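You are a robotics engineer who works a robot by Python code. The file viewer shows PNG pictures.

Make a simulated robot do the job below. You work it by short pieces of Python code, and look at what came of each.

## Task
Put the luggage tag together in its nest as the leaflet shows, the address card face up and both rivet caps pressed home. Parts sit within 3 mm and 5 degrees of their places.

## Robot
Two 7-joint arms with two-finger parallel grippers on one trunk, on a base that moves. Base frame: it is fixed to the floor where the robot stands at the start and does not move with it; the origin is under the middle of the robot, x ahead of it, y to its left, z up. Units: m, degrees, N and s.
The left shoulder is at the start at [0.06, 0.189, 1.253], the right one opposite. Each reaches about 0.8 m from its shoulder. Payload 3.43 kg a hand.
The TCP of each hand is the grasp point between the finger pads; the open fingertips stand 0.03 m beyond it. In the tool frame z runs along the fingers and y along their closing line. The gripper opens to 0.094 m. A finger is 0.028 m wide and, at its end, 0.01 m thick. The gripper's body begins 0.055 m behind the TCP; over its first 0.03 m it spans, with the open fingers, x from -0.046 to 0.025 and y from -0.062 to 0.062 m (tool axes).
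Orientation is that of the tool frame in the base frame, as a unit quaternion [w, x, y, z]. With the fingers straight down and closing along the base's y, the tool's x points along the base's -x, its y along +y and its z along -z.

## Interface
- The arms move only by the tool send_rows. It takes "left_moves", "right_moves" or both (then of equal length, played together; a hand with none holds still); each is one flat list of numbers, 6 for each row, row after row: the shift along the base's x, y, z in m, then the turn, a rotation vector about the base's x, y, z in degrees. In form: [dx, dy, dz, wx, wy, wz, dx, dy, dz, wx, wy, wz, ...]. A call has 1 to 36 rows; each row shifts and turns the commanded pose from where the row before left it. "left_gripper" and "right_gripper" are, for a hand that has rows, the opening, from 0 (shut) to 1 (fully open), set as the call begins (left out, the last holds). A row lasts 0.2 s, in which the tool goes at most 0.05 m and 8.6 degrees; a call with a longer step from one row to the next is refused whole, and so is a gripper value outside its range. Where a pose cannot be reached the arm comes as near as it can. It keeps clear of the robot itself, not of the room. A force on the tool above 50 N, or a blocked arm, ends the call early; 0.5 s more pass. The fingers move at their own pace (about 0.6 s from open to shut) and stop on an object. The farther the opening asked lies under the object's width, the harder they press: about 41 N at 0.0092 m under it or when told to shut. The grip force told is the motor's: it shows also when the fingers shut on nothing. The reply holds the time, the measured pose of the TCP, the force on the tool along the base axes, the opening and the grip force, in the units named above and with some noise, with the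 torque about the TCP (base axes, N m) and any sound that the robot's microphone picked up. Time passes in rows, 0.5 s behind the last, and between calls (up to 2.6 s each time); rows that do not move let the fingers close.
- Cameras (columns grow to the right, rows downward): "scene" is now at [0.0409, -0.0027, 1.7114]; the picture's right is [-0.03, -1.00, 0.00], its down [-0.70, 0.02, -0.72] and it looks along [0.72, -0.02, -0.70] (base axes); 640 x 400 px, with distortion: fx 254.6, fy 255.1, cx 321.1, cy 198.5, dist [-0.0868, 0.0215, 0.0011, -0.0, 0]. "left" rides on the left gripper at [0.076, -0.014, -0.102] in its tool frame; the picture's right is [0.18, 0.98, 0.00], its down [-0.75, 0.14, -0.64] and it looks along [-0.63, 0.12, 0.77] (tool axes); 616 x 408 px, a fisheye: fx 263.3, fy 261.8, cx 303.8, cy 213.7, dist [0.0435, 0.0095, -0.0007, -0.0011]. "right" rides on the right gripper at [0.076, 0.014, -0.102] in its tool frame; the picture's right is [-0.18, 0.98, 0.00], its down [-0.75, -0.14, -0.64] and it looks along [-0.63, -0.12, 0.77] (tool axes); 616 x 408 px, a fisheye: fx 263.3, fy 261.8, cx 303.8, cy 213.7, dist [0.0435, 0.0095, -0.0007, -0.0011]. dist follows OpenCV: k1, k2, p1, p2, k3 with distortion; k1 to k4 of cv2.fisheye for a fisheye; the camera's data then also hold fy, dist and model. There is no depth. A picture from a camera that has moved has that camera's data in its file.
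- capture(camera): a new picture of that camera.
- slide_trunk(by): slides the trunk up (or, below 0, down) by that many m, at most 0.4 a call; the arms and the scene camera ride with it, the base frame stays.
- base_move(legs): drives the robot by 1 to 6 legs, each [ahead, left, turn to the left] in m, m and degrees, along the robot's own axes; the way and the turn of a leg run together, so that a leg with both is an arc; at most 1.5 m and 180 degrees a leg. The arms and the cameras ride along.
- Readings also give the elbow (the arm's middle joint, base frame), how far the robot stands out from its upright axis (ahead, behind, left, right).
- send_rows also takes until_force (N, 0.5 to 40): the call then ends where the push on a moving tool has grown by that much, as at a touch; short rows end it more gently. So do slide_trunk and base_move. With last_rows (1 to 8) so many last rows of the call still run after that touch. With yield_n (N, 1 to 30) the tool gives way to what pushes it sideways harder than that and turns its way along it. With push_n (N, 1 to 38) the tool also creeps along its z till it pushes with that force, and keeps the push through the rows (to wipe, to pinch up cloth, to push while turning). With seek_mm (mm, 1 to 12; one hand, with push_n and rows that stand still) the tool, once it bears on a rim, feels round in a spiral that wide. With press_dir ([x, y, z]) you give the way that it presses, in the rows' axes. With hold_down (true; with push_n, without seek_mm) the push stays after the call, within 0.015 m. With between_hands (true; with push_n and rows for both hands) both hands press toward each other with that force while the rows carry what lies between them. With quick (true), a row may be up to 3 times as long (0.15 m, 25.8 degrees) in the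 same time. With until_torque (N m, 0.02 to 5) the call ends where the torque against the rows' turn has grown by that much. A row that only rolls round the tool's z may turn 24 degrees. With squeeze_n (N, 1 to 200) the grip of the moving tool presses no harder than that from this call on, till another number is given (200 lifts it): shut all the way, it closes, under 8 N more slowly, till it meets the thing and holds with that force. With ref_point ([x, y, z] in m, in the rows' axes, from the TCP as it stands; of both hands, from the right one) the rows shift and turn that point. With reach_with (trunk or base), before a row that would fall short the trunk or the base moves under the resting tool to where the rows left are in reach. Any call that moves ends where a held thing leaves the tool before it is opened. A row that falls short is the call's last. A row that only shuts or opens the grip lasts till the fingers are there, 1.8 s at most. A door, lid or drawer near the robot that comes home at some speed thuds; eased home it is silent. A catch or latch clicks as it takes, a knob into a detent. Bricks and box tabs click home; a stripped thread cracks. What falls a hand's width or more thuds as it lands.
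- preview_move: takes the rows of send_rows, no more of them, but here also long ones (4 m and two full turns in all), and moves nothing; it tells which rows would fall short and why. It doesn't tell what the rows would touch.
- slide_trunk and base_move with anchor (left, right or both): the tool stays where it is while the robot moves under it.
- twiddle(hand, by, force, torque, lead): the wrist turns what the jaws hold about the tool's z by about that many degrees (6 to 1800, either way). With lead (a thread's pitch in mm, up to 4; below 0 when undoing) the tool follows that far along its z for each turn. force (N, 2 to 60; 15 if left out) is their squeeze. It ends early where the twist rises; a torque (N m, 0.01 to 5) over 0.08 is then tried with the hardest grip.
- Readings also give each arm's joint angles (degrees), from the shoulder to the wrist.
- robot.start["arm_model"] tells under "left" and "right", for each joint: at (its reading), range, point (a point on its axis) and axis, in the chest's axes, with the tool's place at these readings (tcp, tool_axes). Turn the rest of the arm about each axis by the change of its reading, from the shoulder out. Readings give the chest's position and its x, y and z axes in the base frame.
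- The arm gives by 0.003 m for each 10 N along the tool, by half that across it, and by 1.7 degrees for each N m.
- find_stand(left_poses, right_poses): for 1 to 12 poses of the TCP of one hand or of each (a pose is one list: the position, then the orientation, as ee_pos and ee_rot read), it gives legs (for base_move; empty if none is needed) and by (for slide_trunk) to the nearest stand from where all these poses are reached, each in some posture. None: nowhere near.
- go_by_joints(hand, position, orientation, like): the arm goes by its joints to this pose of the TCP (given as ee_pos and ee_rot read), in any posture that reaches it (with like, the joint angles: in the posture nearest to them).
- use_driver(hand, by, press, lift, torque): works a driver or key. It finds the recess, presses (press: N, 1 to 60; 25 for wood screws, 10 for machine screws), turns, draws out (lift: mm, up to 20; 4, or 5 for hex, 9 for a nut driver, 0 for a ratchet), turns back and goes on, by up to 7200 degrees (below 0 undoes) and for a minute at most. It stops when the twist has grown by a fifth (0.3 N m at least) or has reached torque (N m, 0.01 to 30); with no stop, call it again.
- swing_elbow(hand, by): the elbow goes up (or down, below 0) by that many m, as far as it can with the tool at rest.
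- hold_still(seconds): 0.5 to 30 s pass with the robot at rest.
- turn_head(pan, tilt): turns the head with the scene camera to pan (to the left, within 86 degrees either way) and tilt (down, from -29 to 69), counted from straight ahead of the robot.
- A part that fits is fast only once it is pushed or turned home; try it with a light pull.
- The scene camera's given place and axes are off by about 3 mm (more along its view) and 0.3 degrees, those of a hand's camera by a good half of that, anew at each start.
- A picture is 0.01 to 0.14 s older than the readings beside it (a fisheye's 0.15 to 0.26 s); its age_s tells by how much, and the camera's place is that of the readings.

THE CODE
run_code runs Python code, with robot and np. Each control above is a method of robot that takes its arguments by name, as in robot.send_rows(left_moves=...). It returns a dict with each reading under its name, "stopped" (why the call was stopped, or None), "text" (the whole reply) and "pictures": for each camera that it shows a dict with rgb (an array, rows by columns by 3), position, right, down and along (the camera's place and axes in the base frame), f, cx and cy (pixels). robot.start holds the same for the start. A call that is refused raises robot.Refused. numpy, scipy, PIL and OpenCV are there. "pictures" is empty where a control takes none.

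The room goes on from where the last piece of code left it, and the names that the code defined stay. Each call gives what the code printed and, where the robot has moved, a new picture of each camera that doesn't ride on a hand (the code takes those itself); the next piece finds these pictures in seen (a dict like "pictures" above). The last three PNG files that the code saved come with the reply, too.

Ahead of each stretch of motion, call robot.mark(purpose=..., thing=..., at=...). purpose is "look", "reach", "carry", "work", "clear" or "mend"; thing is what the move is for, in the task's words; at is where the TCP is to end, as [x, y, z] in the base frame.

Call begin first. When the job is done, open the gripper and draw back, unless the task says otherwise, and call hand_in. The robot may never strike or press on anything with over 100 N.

Request:
begin()

```text
The code runs in /workdir/runs/start0.
time_s: 0.0
left_ee_pos: [0.3689, 0.1874, 1.1353]
left_ee_rot: [0.0, 0.0, 1.0, 0.0]
left_contact_force: [0.3, 0.4, -0.9]
left_wrist_torque: [-0.03, -0.02, 0.02]
left_opening: 0.0938
left_gripper_force: 0.0
left_joint angles: [-0.1, 5.7, 17.2, 121.6, 0.0, 34.9, 0.1]
left_elbow: [0.1686, 0.1874, 1.5455]
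right_ee_pos: [0.315, -0.1532, 1.1161]
right_ee_rot: [-0.001, 0.001, 1.0, 0.0]
right_contact_force: [-0.4, 0.1, 0.7]
right_wrist_torque: [-0.02, 0.01, -0.02]
right_opening: 0.0939
right_gripper_force: 0.0
right_joint angles: [-8.3, -5.4, 29.4, 126.7, -0.1, 28.8, 8.4]
right_elbow: [0.1416, -0.1773, 1.5429]
trunk travel left (down, up): [-0.825, 0.165]
robot x, y, heading: [0.0015, 0.004, 0.0]
stands out: [0.415, 0.23, 0.255, 0.263]
chest position: [0.0125, 0.0003, 1.2525]
chest axes: [[0.9999, 0.0, -0.0108], [0.0, 1.0, -0.0001], [0.0108, 0.0001, 0.9999]]
head pan, tilt: [-2.0, 43.5]
at 0 s; pictures: scene
```

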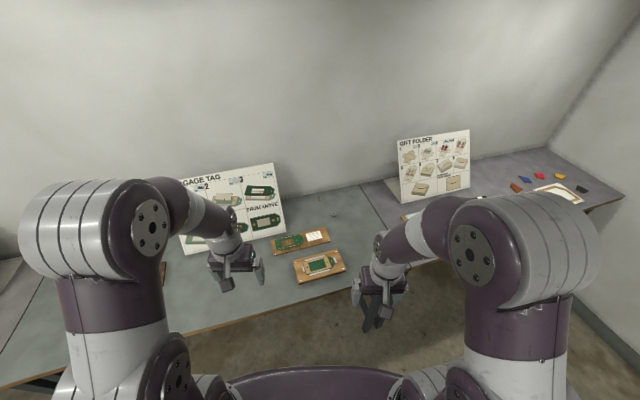

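```python
from PIL import Image
import cv2, json
print(robot.start.keys())
def save(p,name,scale=1,crop=None):
    im=Image.fromarray(p['rgb'])
    if crop: im=im.crop(crop)
    if scale!=1: im=im.resize((int(im.width*scale),int(im.height*scale)),Image.LANCZOS)
    im.save(name)
P={}
for c in ['scene','left','right']:
    r=robot.capture(camera=c)
    P[c]=r['pictures'][c]
    print({k:v for k,v in P[c].items() if k!='rgb'})
save(P['scene'],'s.png',5,(160,150,380,300))
save(P['left'],'l.png',2)
save(P['right'],'r.png',2)
print(robot.start['arm_model'])
```

```text
dict_keys(['stopped', 'text', 'time_s', 'left_ee_pos', 'left_ee_rot', 'left_contact_force', 'left_wrist_torque', 'left_opening', 'left_gripper_force', 'left_joint angles', 'left_elbow', 'right_ee_pos', 'right_ee_rot', 'right_contact_force', 'right_wrist_torque', 'right_opening', 'right_gripper_force', 'right_joint angles', 'right_elbow', 'trunk travel left (down, up)', 'robot x, y, heading', 'stands out', 'chest position', 'chest axes', 'head pan, tilt', 'pictures', 'arm_model'])
{'position': array([ 0.0409, -0.0027,  1.7114]), 'right': array([-3.410e-02, -9.994e-01,  4.000e-04]), 'down': array([-0.6958,  0.0234, -0.7179]), 'along': array([ 0.7174, -0.0248, -0.6962]), 'f': 254.6, 'cx': 321.1, 'cy': 198.5, 'fy': 255.1, 'dist': array([-0.0868,  0.0215,  0.0011, -0.    ,  0.    ]), 'model': 'radial', 'age_s': 0.035}
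{'position': array([0.2939, 0.1743, 1.237 ]), 'right': array([-1.840e-01,  9.829e-01, -5.000e-04]), 'down': array([0.7533, 0.1413, 0.6422]), 'along': array([ 0.6314,  0.1178, -0.7665]), 'f': 263.3, 'cx': 303.8, 'cy': 213.7, 'fy': 261.8, 'dist': array([ 0.0435,  0.0095, -0.0007, -0.0011]), 'model': 'fisheye', 'age_s': 0.187}
{'position': array([ 0.2398, -0.1384,  1.2176]), 'right': array([ 1.836e-01,  9.830e-01, -4.000e-04]), 'down': array([ 0.7544, -0.1406,  0.6411]), 'along': array([ 0.6302, -0.118 , -0.7674]), 'f': 263.3, 'cx': 303.8, 'cy': 213.7, 'fy': 261.8, 'dist': array([ 0.0435,  0.0095, -0.0007, -0.0011]), 'model': 'fisheye', 'age_s': 0.16}
{'left': {'at': [-0.14, 5.7, 17.19, 121.6, 0.04, 34.9, 0.1], 'range': [[-129.0, 129.0], [-18.0, 155.0], [-26.0, 95.0], [2.0, 147.0], [-164.0, 164.0], [-115.0, 55.0], [-172.0, 172.0]], 'point': [[0.0476, 0.1887, -0.1005], [0.0465, 0.1887, -0.0005], [0.0606, 0.1887, 0.1576], [0.1529, 0.1884, 0.2914], [0.2319, 0.1883, 0.2419], [0.3403, 0.188, 0.0933], [0.3418, 0.188, 0.0233]], 'axis': [[-0.0108, -0.0001, 0.9999], [0.0024, 1.0, 0.0001], [0.0024, 1.0, 0.0001], [0.0024, 1.0, 0.0001], [-0.5895, 0.0013, 0.8078], [0.0019, 1.0, -0.0003], [-0.0213, 0.0003, 0.9998]], 'slides': [False, False, False, False, False, False, False], 'tcp': [0.3447, 0.188, -0.1116], 'tool_axes': [[-0.9998, 0.0002, -0.0213], [0.0002, 1.0, -0.0003], [0.0213, -0.0003, -0.9998]]}, 'right': {'at': [-8.32, -5.43, 29.41, 126.7, -0.15, 28.78, 8.44], 'range': [[-129.0, 129.0], [-18.0, 155.0], [-26.0, 95.0], [2.0, 147.0], [-164.0, 164.0], [-115.0, 55.0], [-172.0, 172.0]], 'point': [[0.0476, -0.1889, -0.1005], [0.0465, -0.1889, -0.0005], [0.0299, -0.1911, 0.1573], [0.1237, -0.1772, 0.2893], [0.1962, -0.1667, 0.2316], [0.2871, -0.1536, 0.0723], [0.2885, -0.1536, 0.0023]], 'axis':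 [[0.0108, 0.0001, -0.9999], [-0.1447, 0.9895, -0.0015], [-0.1447, 0.9895, -0.0015], [-0.1447, 0.9895, -0.0015], [0.494, 0.0709, -0.8665], [-0.1469, 0.9892, -0.0028], [0.0204, 0.0002, -0.9998]], 'slides': [False, False, False, False, False, False, False], 'tcp': [0.2913, -0.1536, -0.1327], 'tool_axes': [[-0.9998, -0.0001, -0.0204], [-0.0001, 1.0, 0.0002], [0.0204, 0.0002, -0.9998]]}}
at 0 s; pictures: s.png, l.png, r.png
```

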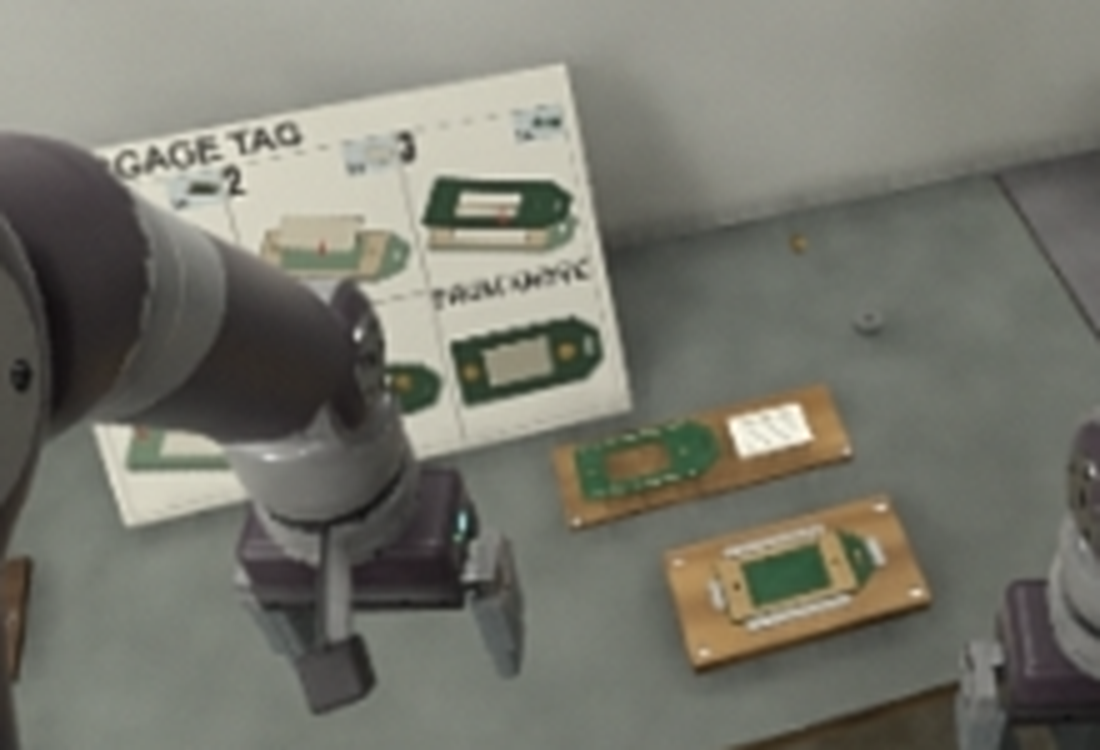

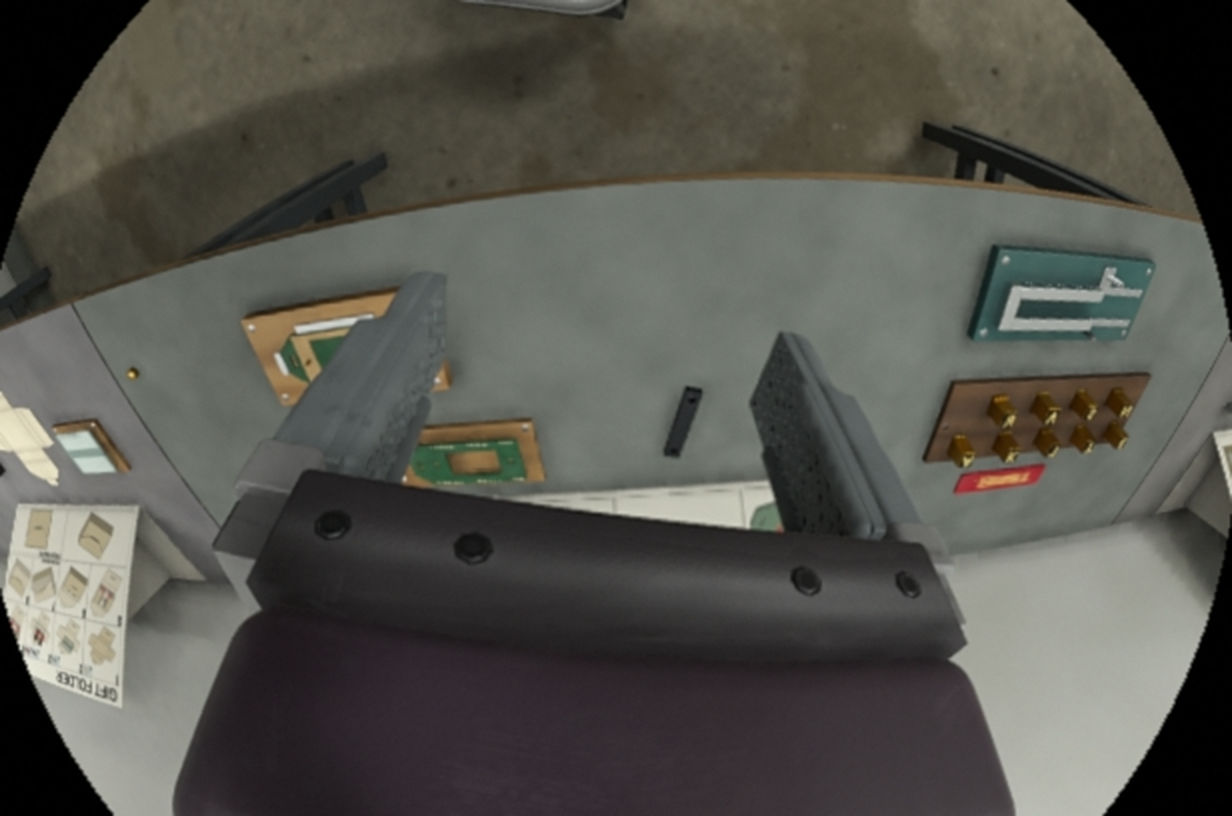

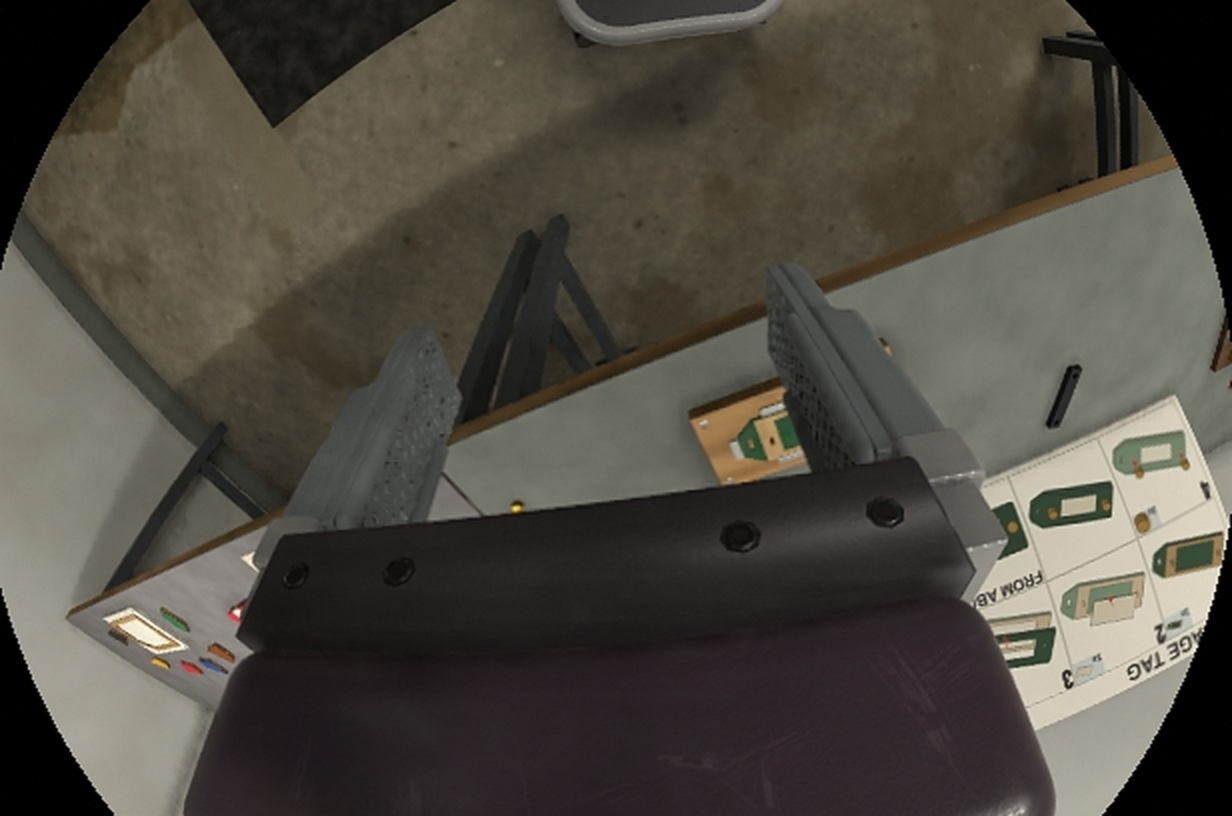

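```python
from scipy.spatial.transform import Rotation as Rot
def Rc(p): return np.stack([p['right'],p['down'],p['along']],1)
def proj(p,X):
    X=np.atleast_2d(np.array(X,float)); c=(X-p['position'])@Rc(p)
    d=p['dist']
    if p['model']=='fisheye':
        r=np.hypot(c[:,0],c[:,1]); th=np.arctan2(r,c[:,2])
        td=th*(1+d[0]*th**2+d[1]*th**4+d[2]*th**6+d[3]*th**8)
        s=td/np.maximum(r,1e-12); x=c[:,0]*s; y=c[:,1]*s
    else:
        a=c[:,0]/c[:,2]; b=c[:,1]/c[:,2]; r2=a*a+b*b
        k=1+d[0]*r2+d[1]*r2**2+d[4]*r2**3
        x=a*k+2*d[2]*a*b+d[3]*(r2+2*a*a); y=b*k+d[2]*(r2+2*b*b)+2*d[3]*a*b
    return np.stack([x*p['f']+p['cx'],y*p['fy']+p['cy']],1)
def ray(p,uv):
    x=(uv[0]-p['cx'])/p['f']; y=(uv[1]-p['cy'])/p['fy']; d=p['dist']
    if p['model']=='fisheye':
        td=np.hypot(x,y); th=td
        for i in range(30): th=td/(1+d[0]*th**2+d[1]*th**4+d[2]*th**6+d[3]*th**8)
        v=np.array([np.sin(th)*x/td,np.sin(th)*y/td,np.cos(th)])
    else:
        a,b=x,y
        for i in range(40):
            r2=a*a+b*b;k=1+d[0]*r2+d[1]*r2**2+d[4]*r2**3
            a=(x-(2*d[2]*a*b+d[3]*(r2+2*a*a)))/k; b=(y-(d[2]*(r2+2*b*b)+2*d[3]*a*b))/k
        v=np.array([a,b,1.])
    v=Rc(p)@v
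    return v/np.linalg.norm(v)
def onz(p,uv,z):
    v=ray(p,uv); o=p['position']; return o+v*(z-o[2])/v[2]
def tri(obs):
    A=np.zeros((3,3));b=np.zeros(3)
    for p,uv in obs:
        v=ray(p,uv);M=np.eye(3)-np.outer(v,v);A+=M;b+=M@p['position']
    X=np.linalg.solve(A,b)
    return X,[np.round(proj(p,X)[0]-uv,1) for p,uv in obs]
def avgcap(c,n=6):
    ps=[robot.capture(camera=c)['pictures'][c] for i in range(n)]
    p=dict(ps[-1]); p['rgb']=np.mean([q['rgb'].astype(float) for q in ps],0).round().astype(np.uint8)
    for k in ['position','right','down','along']: p[k]=np.mean([q[k] for q in ps],0)
    return p
from PIL import ImageDraw
def zoom(p,name,crop,scale,step=10):
    im=Image.fromarray(p['rgb']).crop(crop); im=im.resize((im.width*scale,im.height*scale),Image.BICUBIC)
    d=ImageDraw.Draw(im)
    for u in range(-(-crop[0]//step)*step,crop[2],step):
        x=(u-crop[0]+.5)*scale; d.line([(x,0),(x,8)],fill='red'); d.text((x+2,8),str(u),fill='red')
    for v in range(-(-crop[1]//step)*step,crop[3],step):
        y=(v-crop[1]+.5)*scale; d.line([(0,y),(8,y)],fill='red'); d.text((10,y-5),str(v),fill='red')
    im.save(name)
P0={c:avgcap(c) for c in ['scene','left','right']}
zoom(P0['scene'],'s.png',(260,190,360,290),10)
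zoom(P0['left'],'l.png',(50,130,290,260),6)
im=Image.fromarray(P0['right']['rgb']).crop((480,180,616,380)).rotate(180).resize((136*6,200*6),Image.BICUBIC); im.save('r.png')
```

```text
at 0 s; pictures: s.png, l.png, r.png
```

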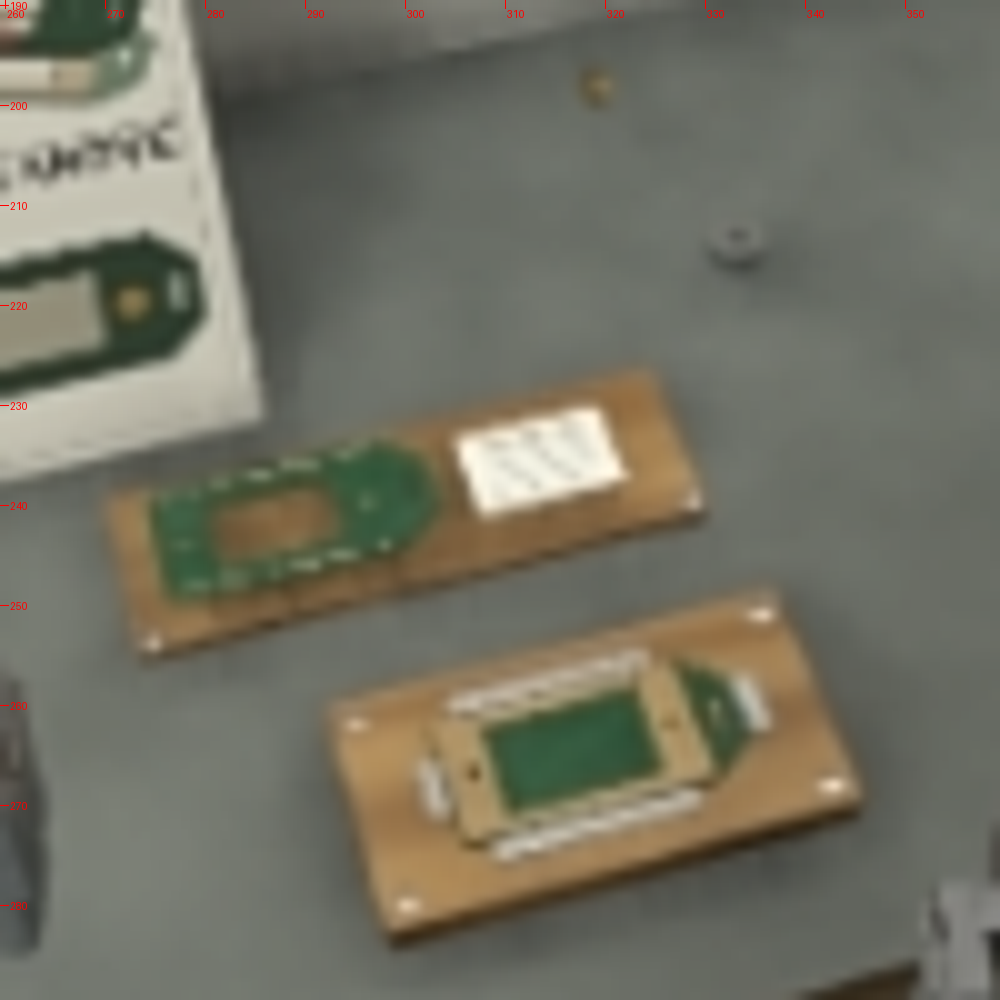

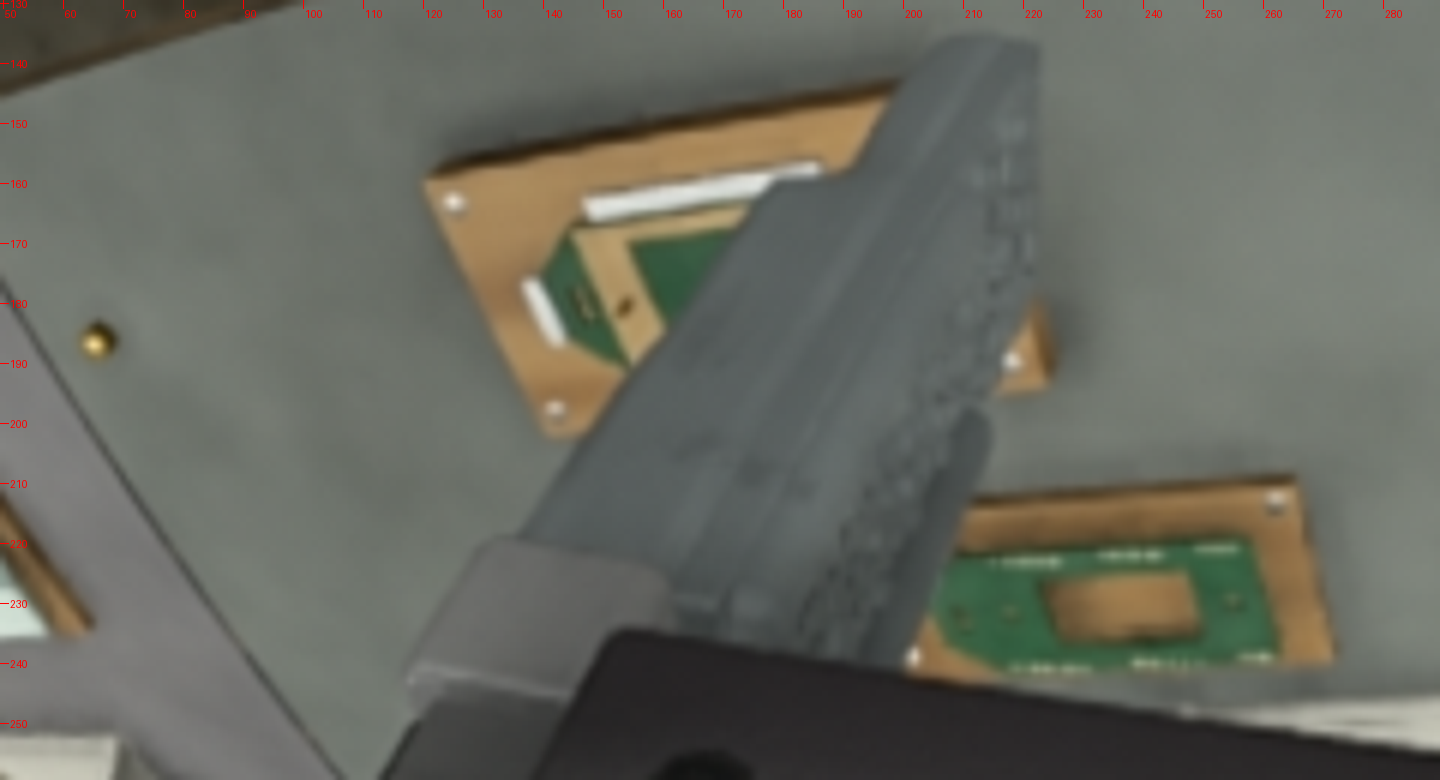

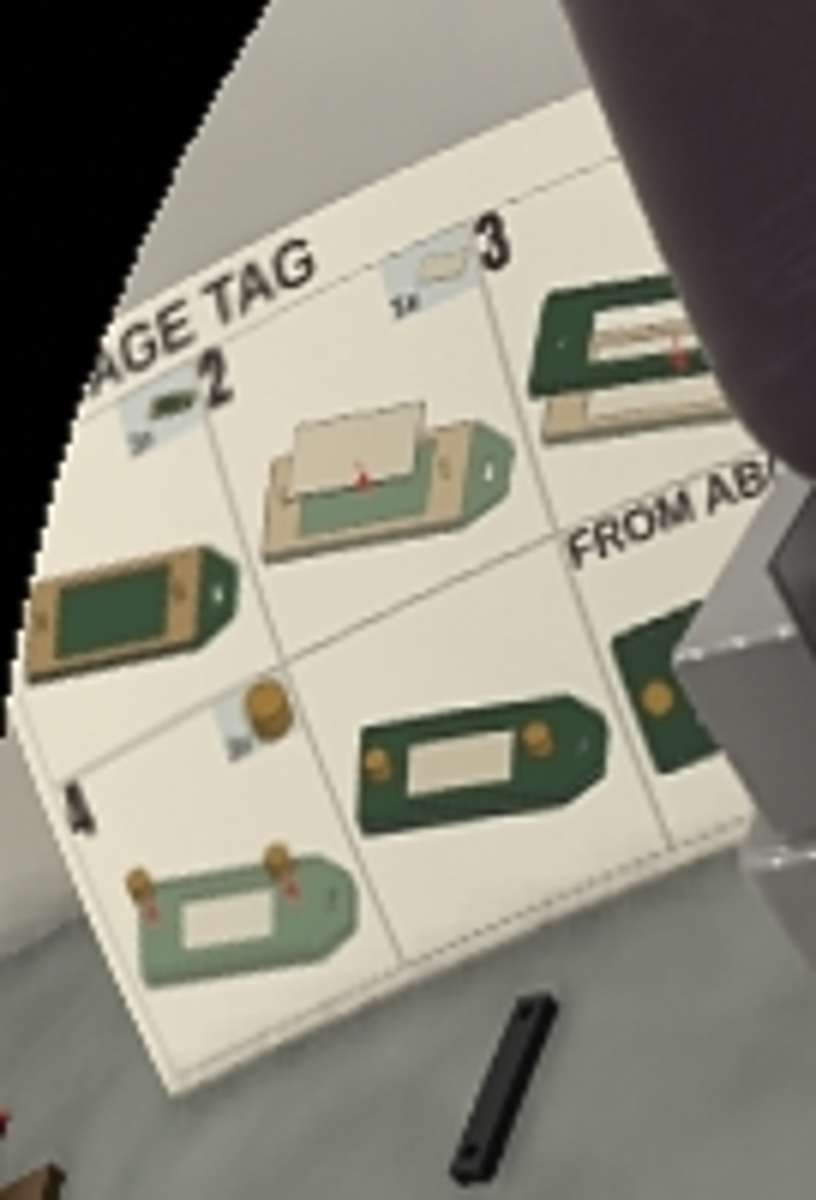

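```python
S,L,R=P0['scene'],P0['left'],P0['right']
for a,b in [((342.5,267.8),(125,163.2)),((335.5,250.8),(142,197.8)),((295,261.7),(218,189.5)),((274.8,253.8),(262,212.7)),((278,243.8),(255.3,229.5)),((296,239.5),(217.8,231.5)),((326.5,261.5),(153.7,180.5))]:
    print(tri([(S,a),(L,b)]))
print('capR',tri([(L,(65.6,186.5)),(R,(258.3,253.5))]))
print('screw',tri([(L,(125,163.2)),(R,(351.5,212))]))
zoom(R,'r.png',(230,170,450,270),6)
def ortho(p,z,cx,cy,w,h,res=0.0005,ang=0):
    # picture up = direction ang (deg from +x), right = -left
    a=np.radians(ang); f=np.array([np.cos(a),np.sin(a),0]); r=np.array([np.sin(a),-np.cos(a),0])
    W=int(round(w/res));H=int(round(h/res))
    uu,vv=np.meshgrid((np.arange(W)-W/2)*res,(np.arange(H)-H/2)*res)
    X=np.array([cx,cy,z])+uu[...,None]*r-vv[...,None]*f
    uv=proj(p,X.reshape(-1,3)).reshape(H,W,2).astype(np.float32)
    return cv2.remap(p['rgb'],uv[...,0],uv[...,1],cv2.INTER_CUBIC)
```

```text
(array([ 0.53154795, -0.0987138 ,  0.87862898]), [array([-0. , -0.3]), array([ 0. , -0.6])])
(array([ 0.60618731, -0.07831406,  0.87867848]), [array([-0. , -0.1]), array([-0. , -0.2])])
(array([0.55993441, 0.07700194, 0.8823379 ]), [array([ 0., -0.]), array([-0. , -0.1])])
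(array([0.59630129, 0.15586228, 0.88339442]), [array([-0., -0.]), array([-0. , -0.1])])
(array([0.64349383, 0.14711356, 0.88089944]), [array([0.2, 0.2]), array([0.2, 0.5])])
(array([0.65783693, 0.07563149, 0.88676338]), [array([0.2, 0.3]), array([0.2, 0.6])])
(array([ 0.555993  , -0.04059555,  0.88554716]), [array([-0. , -0.3]), array([-0. , -0.6])])
capR (array([ 0.62963451, -0.30873358,  0.85325012]), [array([ 0.1, -0.1]), array([-0. ,  0.1])])
screw (array([ 0.54202213, -0.10972918,  0.86424207]), [array([ 0.1, -0.2]), array([-0. ,  0.2])])
at 0 s; pictures: r.png
```

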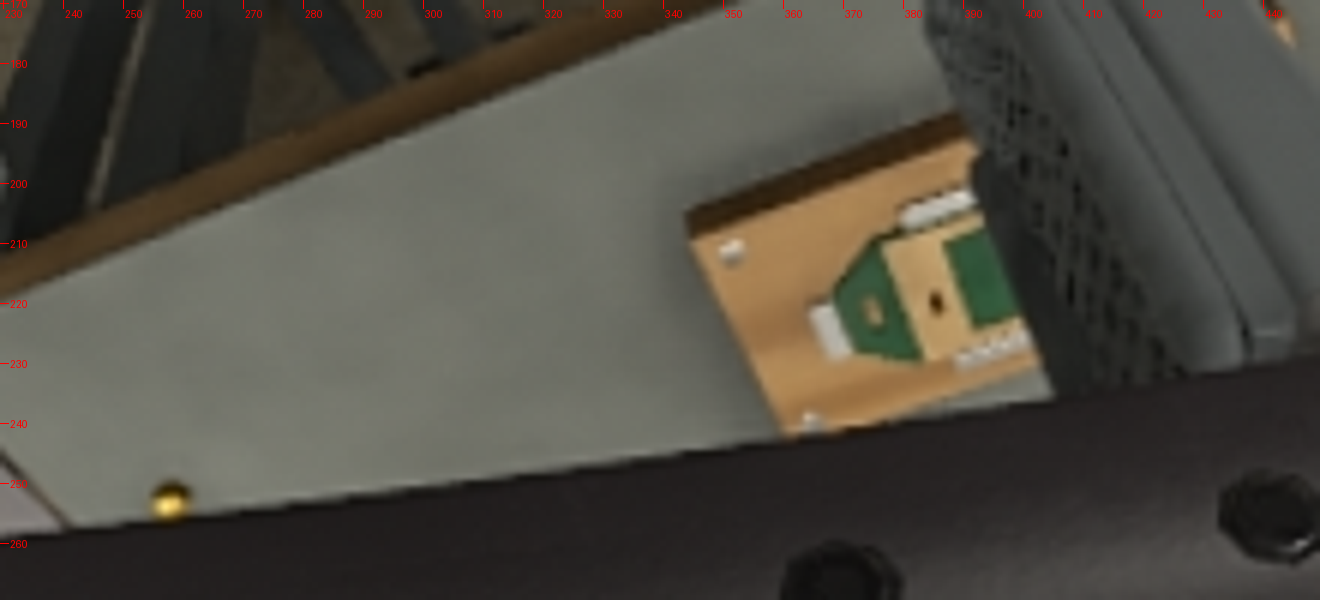

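```python
print(tri([(L,(125,163.2)),(R,(351.4,211.2)),(S,(342.5,267.8))]))
print(tri([(L,(142,197.8)),(R,(364.6,239.6)),(S,(335.5,250.8))]))
print(tri([(L,(153.7,180.5)),(R,(385.4,219.8)),(S,(326.5,261.5))]))
print('capR',tri([(L,(65.6,186.3)),(R,(258,252.8))]))
print('cap far',onz(S,(319,198),0.855),'grey',onz(S,(333,213.5),0.855))
print('card',onz(S,(313.3,235.5),0.87),'cover',onz(S,(287,241.7),0.87))
Image.fromarray(ortho(S,0.865,0.68,0.0,0.8,0.6,0.0007)).save('s.png')
Image.fromarray(ortho(L,0.865,0.68,0.0,0.8,0.6,0.0007)).save('l.png')
Image.fromarray(ortho(R,0.865,0.68,0.0,0.8,0.6,0.0007)).save('r.png')
```

```text
(array([ 0.5387435 , -0.105716  ,  0.86643874]), [array([ 1. , -0.9]), array([2.4, 0.1]), array([ 1.5, -0.3])])
(array([ 0.61557672, -0.08485058,  0.86599407]), [array([ 0.9, -0.7]), array([2., 0.]), array([ 1.3, -0.3])])
(array([ 0.56510416, -0.04646231,  0.87195749]), [array([ 1.1, -0.9]), array([ 2. , -0.1]), array([ 1.3, -0.4])])
capR (array([ 0.62952857, -0.30956327,  0.8519264 ]), [array([ 0.1, -0.3]), array([-0. ,  0.4])])
cap far [ 0.9271891 -0.0231641  0.855    ] grey [ 0.8236261  -0.08406266  0.855     ]
card [0.68983981 0.0070388  0.87      ] cover [0.66175012 0.1140359  0.87      ]
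at 0 s; pictures: s.png, l.png, r.png
```

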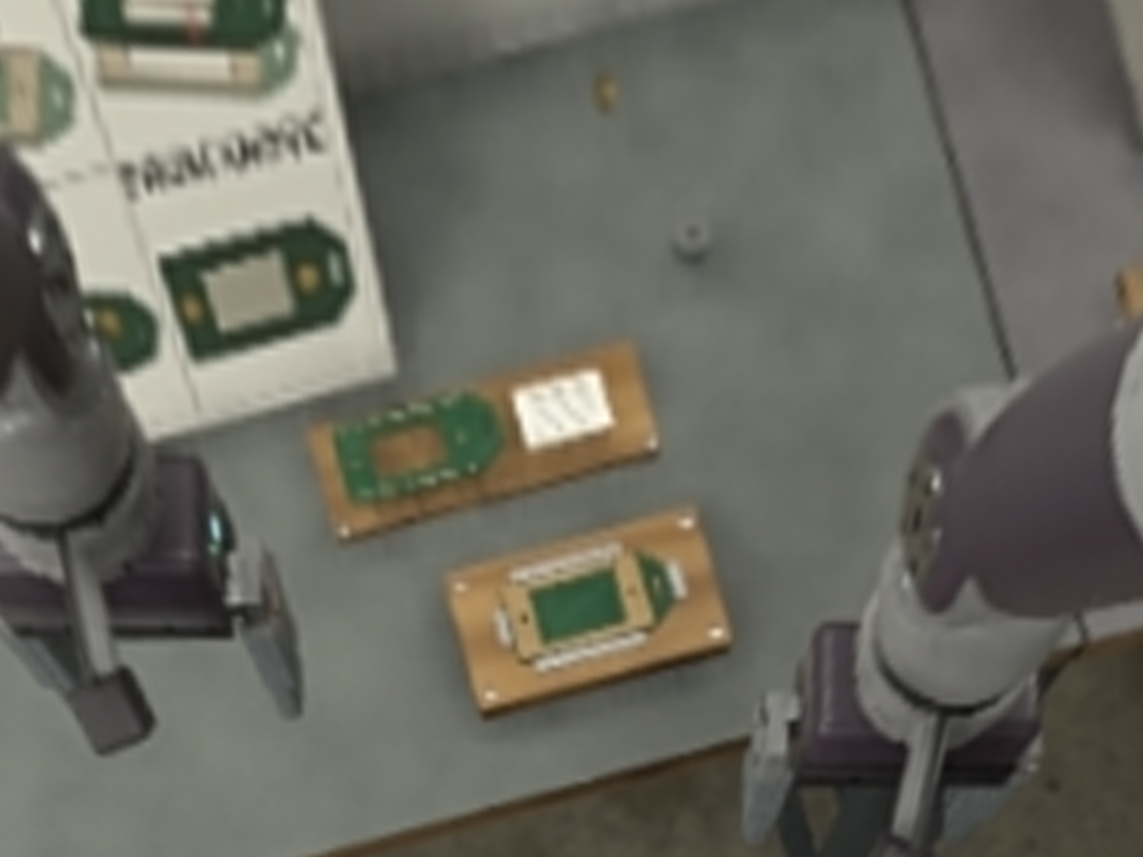

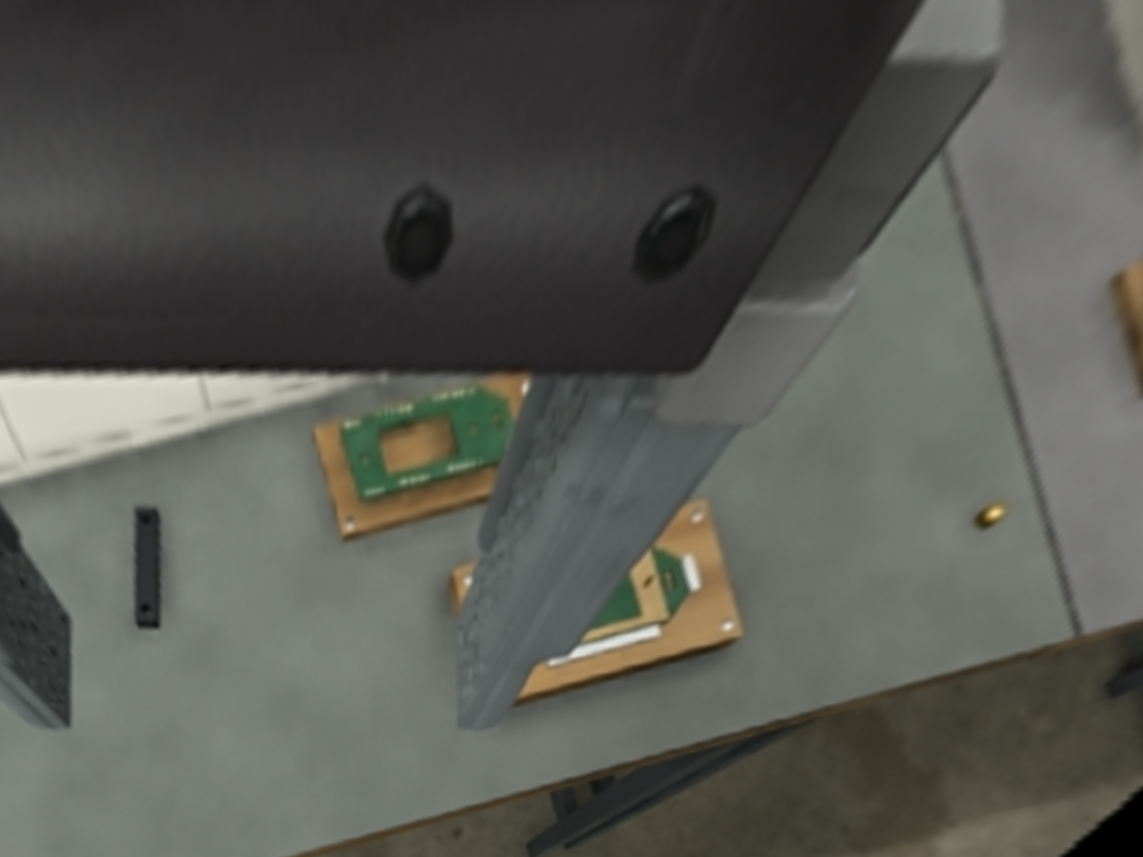

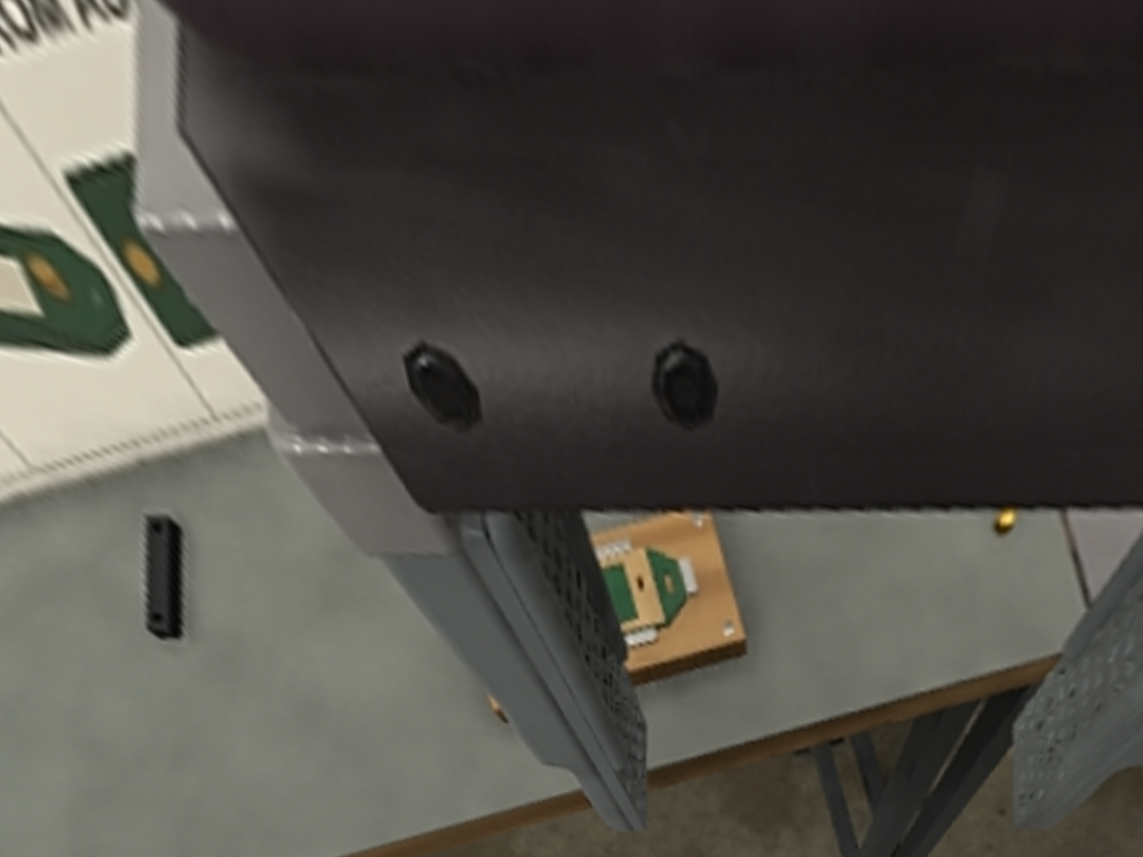

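```python
TA=np.radians(14.5); U=np.array([np.cos(TA),np.sin(TA),0]); V=np.array([-np.sin(TA),np.cos(TA),0])
def uv(X): return np.round([X@U,X@V,X[2]],4)
np.set_printoptions(precision=4,suppress=True,linewidth=150)
print('edge',[uv(onz(R,q,0.85)) for q in [(227,219),(380,160),(585,85)]])
print('edge L',[uv(onz(L,q,0.85)) for q in [(40,151),(300,94),(595,112)]])
print('back',[uv(onz(S,q,0.85)) for q in [(285,199),(310,194),(358,184.5),(20,257)]])
print('foot R',[uv(onz(R,q,0.0)) for q in [(263,117),(281,109),(315,176)]])
print('foot L',[uv(onz(L,q,0.0)) for q in [(192,80),(175,82),(463,66)]])
for z in [0.05,0.15,0.25]: print('bumper',z,onz(R,(335,20),z),onz(R,(285,12),z),onz(R,(387,5),z),onz(L,(300,6),z))
print('leaflet',uv(tri([(S,(185.5,254.5)),(R,(587,197.5))])[0]), tri([(S,(185.5,254.5)),(R,(587,197.5))]))
print('leaflet 3',uv(tri([(S,(241,179)),(R,(533.5,339.5))])[0]), tri([(S,(241,179)),(R,(533.5,339.5))]))
save(S,'s.png',2)
zoom(S,'s2.png',(260,130,480,260),6)
def quat(yaw,tilt=0):
    # yaw about base z from the start pose; tilt>0: fingers lean away from the camera side
    r=Rot.from_euler('z',yaw,degrees=True)*Rot.from_euler('y',-tilt,degrees=True)*Rot.from_quat([0,1,0,0])
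    q=r.as_quat(); return [q[3],q[0],q[1],q[2]]
for t in [0,15,30]:
    print(t,robot.find_stand(right_poses=[[0.927,-0.028,0.883]+quat(14.5,t),[0.63,-0.31,0.883]+quat(14.5),[0.565,-0.046,0.9]+quat(14.5,t)])['text'])
```

```text
edge [array([ 0.4258, -0.462 ,  0.85  ]), array([ 0.4252, -0.1659,  0.85  ]), array([0.4145, 0.2681, 0.85  ])]
edge L [array([ 0.436 , -0.4832,  0.85  ]), array([0.4241, 0.0829, 0.85  ]), array([0.415, 0.698, 0.85 ])]
back [array([ 0.9369, -0.0956,  0.85  ]), array([ 0.9368, -0.2211,  0.85  ]), array([ 0.9361, -0.4769,  0.85  ]), array([0.9134, 1.0553, 0.85  ])]
foot R [array([ 0.4881, -0.5457,  0.    ]), array([ 0.4908, -0.4499,  0.    ]), array([ 0.9023, -0.4575,  0.    ])]
foot L [array([ 0.501 , -0.4458,  0.    ]), array([ 0.4937, -0.5359,  0.    ]), array([0.4835, 0.852 , 0.    ])]
bumper 0.05 [ 0.2301 -0.011   0.05  ] [ 0.1631 -0.1998  0.05  ] [0.1889 0.2076 0.05  ] [0.2108 0.1428 0.05  ]
bumper 0.15 [ 0.2309 -0.0219  0.15  ] [ 0.1696 -0.1945  0.15  ] [0.1933 0.178  0.15  ] [0.2178 0.1455 0.15  ]
bumper 0.25 [ 0.2317 -0.0328  0.25  ] [ 0.1762 -0.1893  0.25  ] [0.1977 0.1483 0.25  ] [0.2248 0.1481 0.25  ]
leaflet [0.7328 0.3541 0.8512] (array([0.6208, 0.5263, 0.8512]), [array([-0.1,  0.2]), array([-0.1,  0.3])])
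leaflet 3 [0.8637 0.071  1.0756] (array([0.8184, 0.2849, 1.0756]), [array([ 0.3, -0.3]), array([ 0.4, -0.5])])
0 legs: [[0.375, 0.225, 0.0], [0.0, 0.0, 15.0]]
by: 0.0
15 legs: [[0.375, 0.225, 0.0]]
by: 0.0
30 legs: [[0.375, 0.225, 0.0]]
by: 0.0
at 0 s; pictures: scene, s.png, s2.png
```

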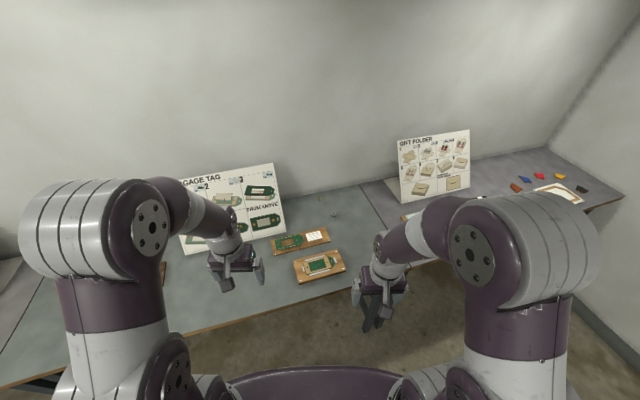

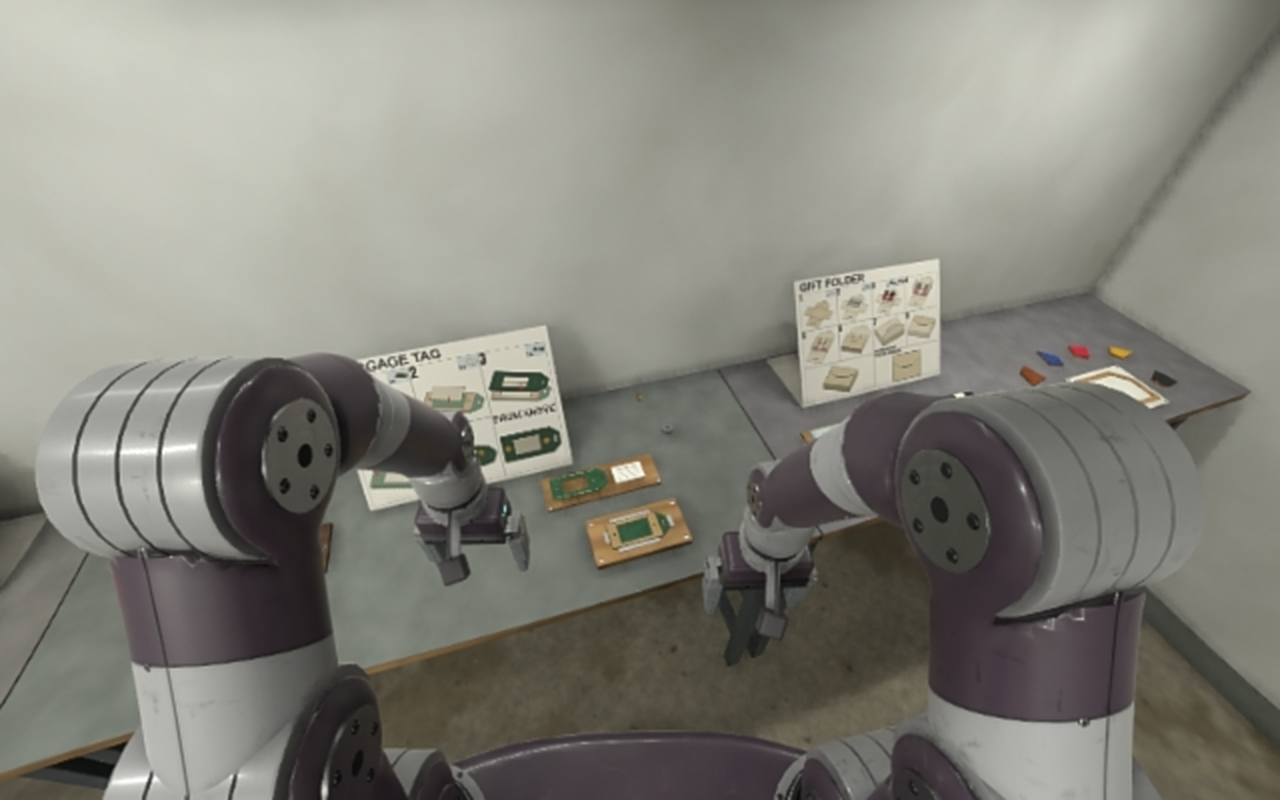

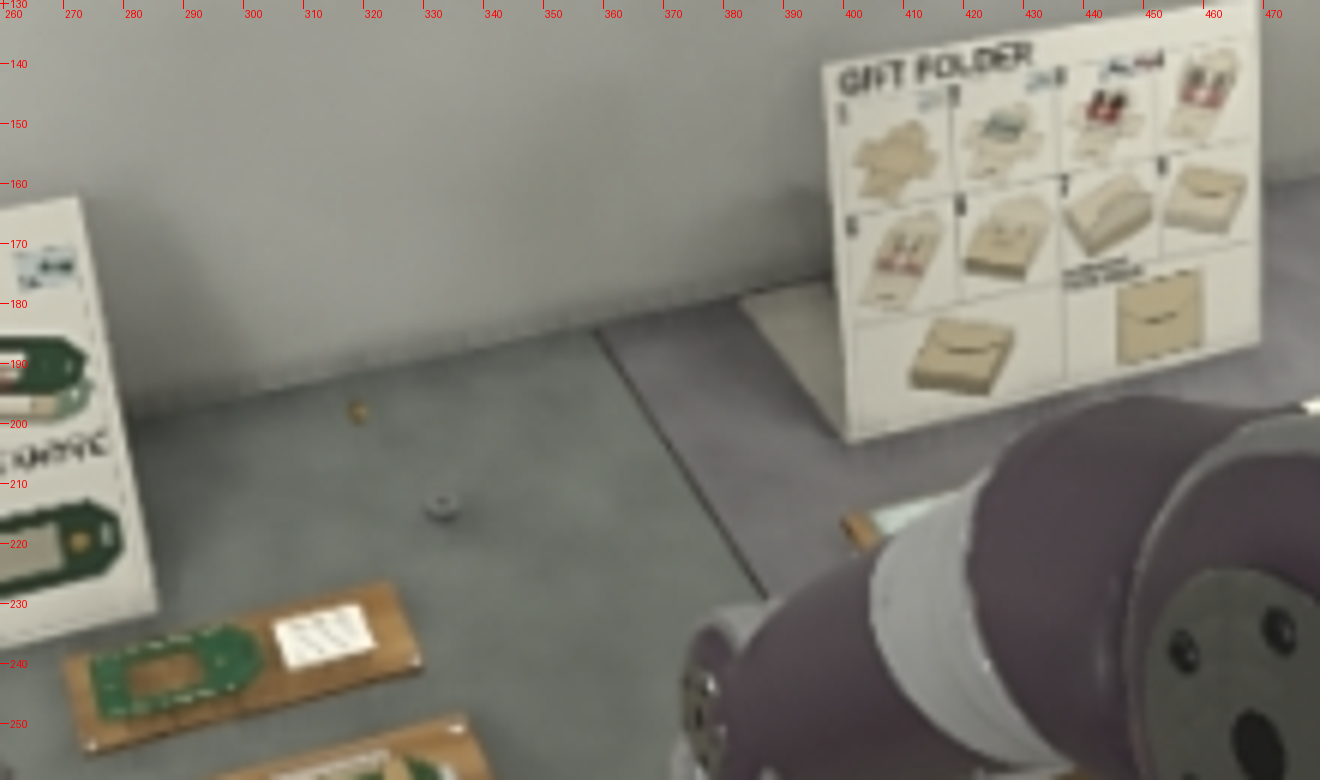

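```python
from scipy.optimize import least_squares
AM=robot.start['arm_model']
def fk(hand,q):
    m=AM[hand]; T=np.eye(4); pts=[]
    for i in range(7):
        a=np.array(m['axis'][i]);a=a/np.linalg.norm(a);p=np.array(m['point'][i])
        pts.append(T[:3,:3]@p+T[:3,3])
        Rm=Rot.from_rotvec(a*np.radians(q[i]-m['at'][i])).as_matrix()
        Ti=np.eye(4);Ti[:3,:3]=Rm;Ti[:3,3]=p-Rm@p;T=T@Ti
    return T[:3,:3]@np.array(m['tcp'])+T[:3,3],T[:3,:3]@np.array(m['tool_axes']).T,pts
def RT(yaw,tilt=0): return Rot.from_euler('z',yaw,degrees=True)*Rot.from_euler('y',-tilt,degrees=True)*Rot.from_quat([0,1,0,0])
def W(u,v,z): return u*U+v*V+np.array([0,0,z])
def ik(hand,pos,rot,ub,vb,hd=14.5,dz=0):
    Rb=Rot.from_euler('z',hd,degrees=True).as_matrix(); Rch=Rb@np.array(robot.start['chest axes']).T
    c=W(ub,vb,0)+Rb@np.array([0.0125,0,1.2525+dz])
    p=Rch.T@(pos-c); Rt=Rch.T@rot.as_matrix(); m=AM[hand]; rg=np.array(m['range'])
    def f(q):
        a,b,_=fk(hand,q); return np.r_[(a-p)*1000,Rot.from_matrix(b@Rt.T).as_rotvec()*200,(q-np.array(m['at']))*0.003]
    s=least_squares(f,m['at'],bounds=(rg[:,0],rg[:,1]))
    return round(np.linalg.norm(s.fun[:6]),1),np.round(s.x)
for ub,vb,dz in [(0.19,-0.13,0),(0.22,-0.13,0),(0.24,-0.13,0),(0.22,-0.13,-0.08)]:
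    print(ub,vb,dz)
    for t in [15,20,25]: print(' far',t,ik('right',W(0.892-0.025*np.sin(np.radians(t)),-0.256,0.885),RT(14.5,t),ub,vb,dz=dz))
    print(' near',ik('right',W(0.532,-0.457,0.885),RT(14.5,0),ub,vb,dz=dz))
    print(' post',ik('right',W(0.535,-0.186,0.90),RT(14.5,20),ub,vb,dz=dz))
    print(' post',ik('right',W(0.535,-0.105,0.90),RT(14.5,20),ub,vb,dz=dz))
    print(' cardL',ik('left',W(0.667,-0.168,0.90),RT(-75.5),ub,vb,dz=dz),ik('left',W(0.667,-0.168,0.90),RT(104.5),ub,vb,dz=dz))
    print(' nestL',ik('left',W(0.535,-0.145,0.90),RT(-75.5),ub,vb,dz=dz),ik('left',W(0.535,-0.145,0.90),RT(104.5),ub,vb,dz=dz))
print(uv(onz(S,(316.8,264.3),0.868)),uv(onz(S,(313.3,235.5),0.875)),uv(onz(S,(287,241.7),0.875)),uv(onz(S,(285.5,231.5),0.85)))
```

```text
0.19 -0.13 0
 far 15 (np.float64(12.6), array([ -6., 106., -12.,  20.,  -2.,  49.,   7.]))
 far 20 (np.float64(0.0), array([ -6., 106., -11.,  21.,  -3.,  45.,   8.]))
 far 25 (np.float64(0.0), array([-7., 91.,  0., 38., -6., 26., 12.]))
 near (np.float64(0.0), array([ 26.,  41.,  40.,  95.,   0.,   3., -26.]))
 post (np.float64(0.0), array([-32.,  35.,  49., 103.,  24., -26.,   8.]))
 post (np.float64(0.0), array([-45.,  45.,  32., 104.,  42., -21.,   3.]))
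 cardL (np.float64(0.0), array([-28.,  65.,  11.,  72.,   0.,  31., -62.])) (np.float64(0.0), array([-28.,  66.,  11.,  72.,   0.,  31., 118.]))
 nestL (np.float64(0.0), array([-35.,  47.,  28.,  97.,  -0.,   8., -55.])) (np.float64(0.0), array([-35.,  47.,  28.,  97.,   0.,   8., 125.]))
0.22 -0.13 0
 far 15 (np.float64(0.0), array([-6., 92., -2., 36., -3., 39.,  8.]))
 far 20 (np.float64(0.0), array([-7., 84.,  4., 45., -5., 27., 11.]))
 far 25 (np.float64(0.0), array([ -7.,  79.,   9.,  51., -10.,  17.,  16.]))
 near (np.float64(0.0), array([ 29.,  38.,  46.,  98.,  -0.,  -1., -28.]))
 post (np.float64(0.0), array([-36.,  31.,  54., 105.,  24., -29.,  13.]))
 post (np.float64(0.0), array([-49.,  42.,  37., 105.,  41., -23.,   8.]))
 cardL (np.float64(0.0), array([-30.,  61.,  15.,  78.,   0.,  26., -60.])) (np.float64(0.0), array([-30.,  61.,  15.,  78.,   0.,  26., 120.]))
 nestL (np.float64(0.0), array([-39.,  44.,  31., 101.,  -0.,   4., -51.])) (np.float64(0.0), array([-39.,  44.,  31., 101.,   0.,   4., 129.]))
0.24 -0.13 0
 far 15 (np.float64(0.0), array([-7., 83.,  4., 47., -3., 31.,  9.]))
 far 20 (np.float64(0.0), array([-7., 78.,  9., 53., -7., 21., 13.]))
 far 25 (np.float64(0.0), array([ -7.,  73.,  15.,  56., -15.,  12.,  21.]))
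 near (np.float64(0.0), array([ 31.,  36.,  47., 101.,  -0.,  -4., -31.]))
 post (np.float64(0.0), array([-39.,  29.,  57., 106.,  25., -31.,  16.]))
 post (np.float64(0.0), array([-52.,  41.,  40., 106.,  41., -24.,  12.]))
 cardL (np.float64(0.0), array([-32.,  58.,  17.,  82.,   0.,  22., -58.])) (np.float64(0.0), array([-32.,  58.,  17.,  82.,   0.,  22., 122.]))
 nestL (np.float64(0.0), array([-41.,  47.,  26., 108., -25.,   0., -25.])) (np.float64(0.0), array([-41.,  47.,  26., 108.,  65.,   0.,  65.]))
0.22 -0.13 -0.08
 far 15 (np.float64(0.0), array([-6., 75.,  3., 47., -3., 40.,  8.]))
 far 20 (np.float64(0.0), array([-7., 69.,  8., 54., -5., 29., 10.]))
 far 25 (np.float64(0.0), array([-7., 65., 12., 59., -9., 19., 15.]))
 near (np.float64(0.0), array([ 29.,  23.,  42., 108.,   0.,   7., -29.]))
 post (np.float64(0.0), array([-36.,  19.,  43., 121.,  31., -23.,   5.]))
 post (np.float64(0.0), array([-49.,  34.,  23., 121.,  53., -19.,  -4.]))
 cardL (np.float64(0.0), array([-30.,  49.,  14.,  85.,   0.,  32., -60.])) (np.float64(0.0), array([-30.,  49.,  14.,  85.,   0.,  32., 120.]))
 nestL (np.float64(0.0), array([-39.,  31.,  28., 109.,  -0.,  13., -51.])) (np.float64(0.0), array([-39.,  31.,  28., 109.,   0.,  13., 129.]))
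[ 0.5361 -0.1432  0.868 ] [ 0.6659 -0.165   0.875 ] [ 0.6655 -0.055   0.875 ] [ 0.7389 -0.0605  0.85  ]
at 0 s; pictures: none, as the robot has not moved
```

```python
robot.mark(purpose="reach",thing="address card",at=[float(x) for x in W(0.59,0.057,1.135)])
r=robot.base_move(legs=[[0.233,-0.105,14.5]])
print(r['text'])
P1={c:avgcap(c) for c in ['scene','left','right']}
save(P1['left'],'l.png',2);save(P1['right'],'r.png',2)
c=W(0.68,-0.2,0)
Image.fromarray(ortho(P1['scene'],0.865,c[0],c[1],0.7,0.6,0.0006,14.5)).save('s.png')
```

```text
time_s: 2.3
left_ee_pos: [0.5553, 0.2003, 1.1325]
left_ee_rot: [-0.002, -0.126, 0.992, 0.0]
left_contact_force: [-0.4, 0.3, -0.7]
left_wrist_torque: [0.02, 0.02, 0.0]
left_opening: 0.0938
left_gripper_force: 0.1
left_joint angles: [-0.1, 8.2, 17.0, 119.1, 0.0, 35.8, 0.1]
left_elbow: [0.372, 0.1555, 1.5378]
right_ee_pos: [0.5893, -0.1438, 1.1122]
right_ee_rot: [-0.002, -0.126, 0.992, 0.0]
right_contact_force: [-0.1, -0.1, -0.5]
right_wrist_torque: [-0.02, 0.0, 0.0]
right_opening: 0.0939
right_gripper_force: 0.0
right_joint angles: [-7.9, -3.0, 29.3, 124.2, 0.0, 29.5, 7.9]
right_elbow: [0.438, -0.2077, 1.5388]
trunk travel left (down, up): [-0.825, 0.165]
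robot x, y, heading: [0.2424, -0.0766, 14.1]
stands out: [0.417, 0.255, 0.255, 0.263]
chest position: [0.2477, -0.0722, 1.2523]
chest axes: [[0.9684, 0.2495, -0.0026], [-0.2495, 0.9684, 0.0001], [0.0026, 0.0005, 1.0]]
head pan, tilt: [-2.0, 43.5]
at 2 s; pictures: scene, l.png, r.png, s.png
```

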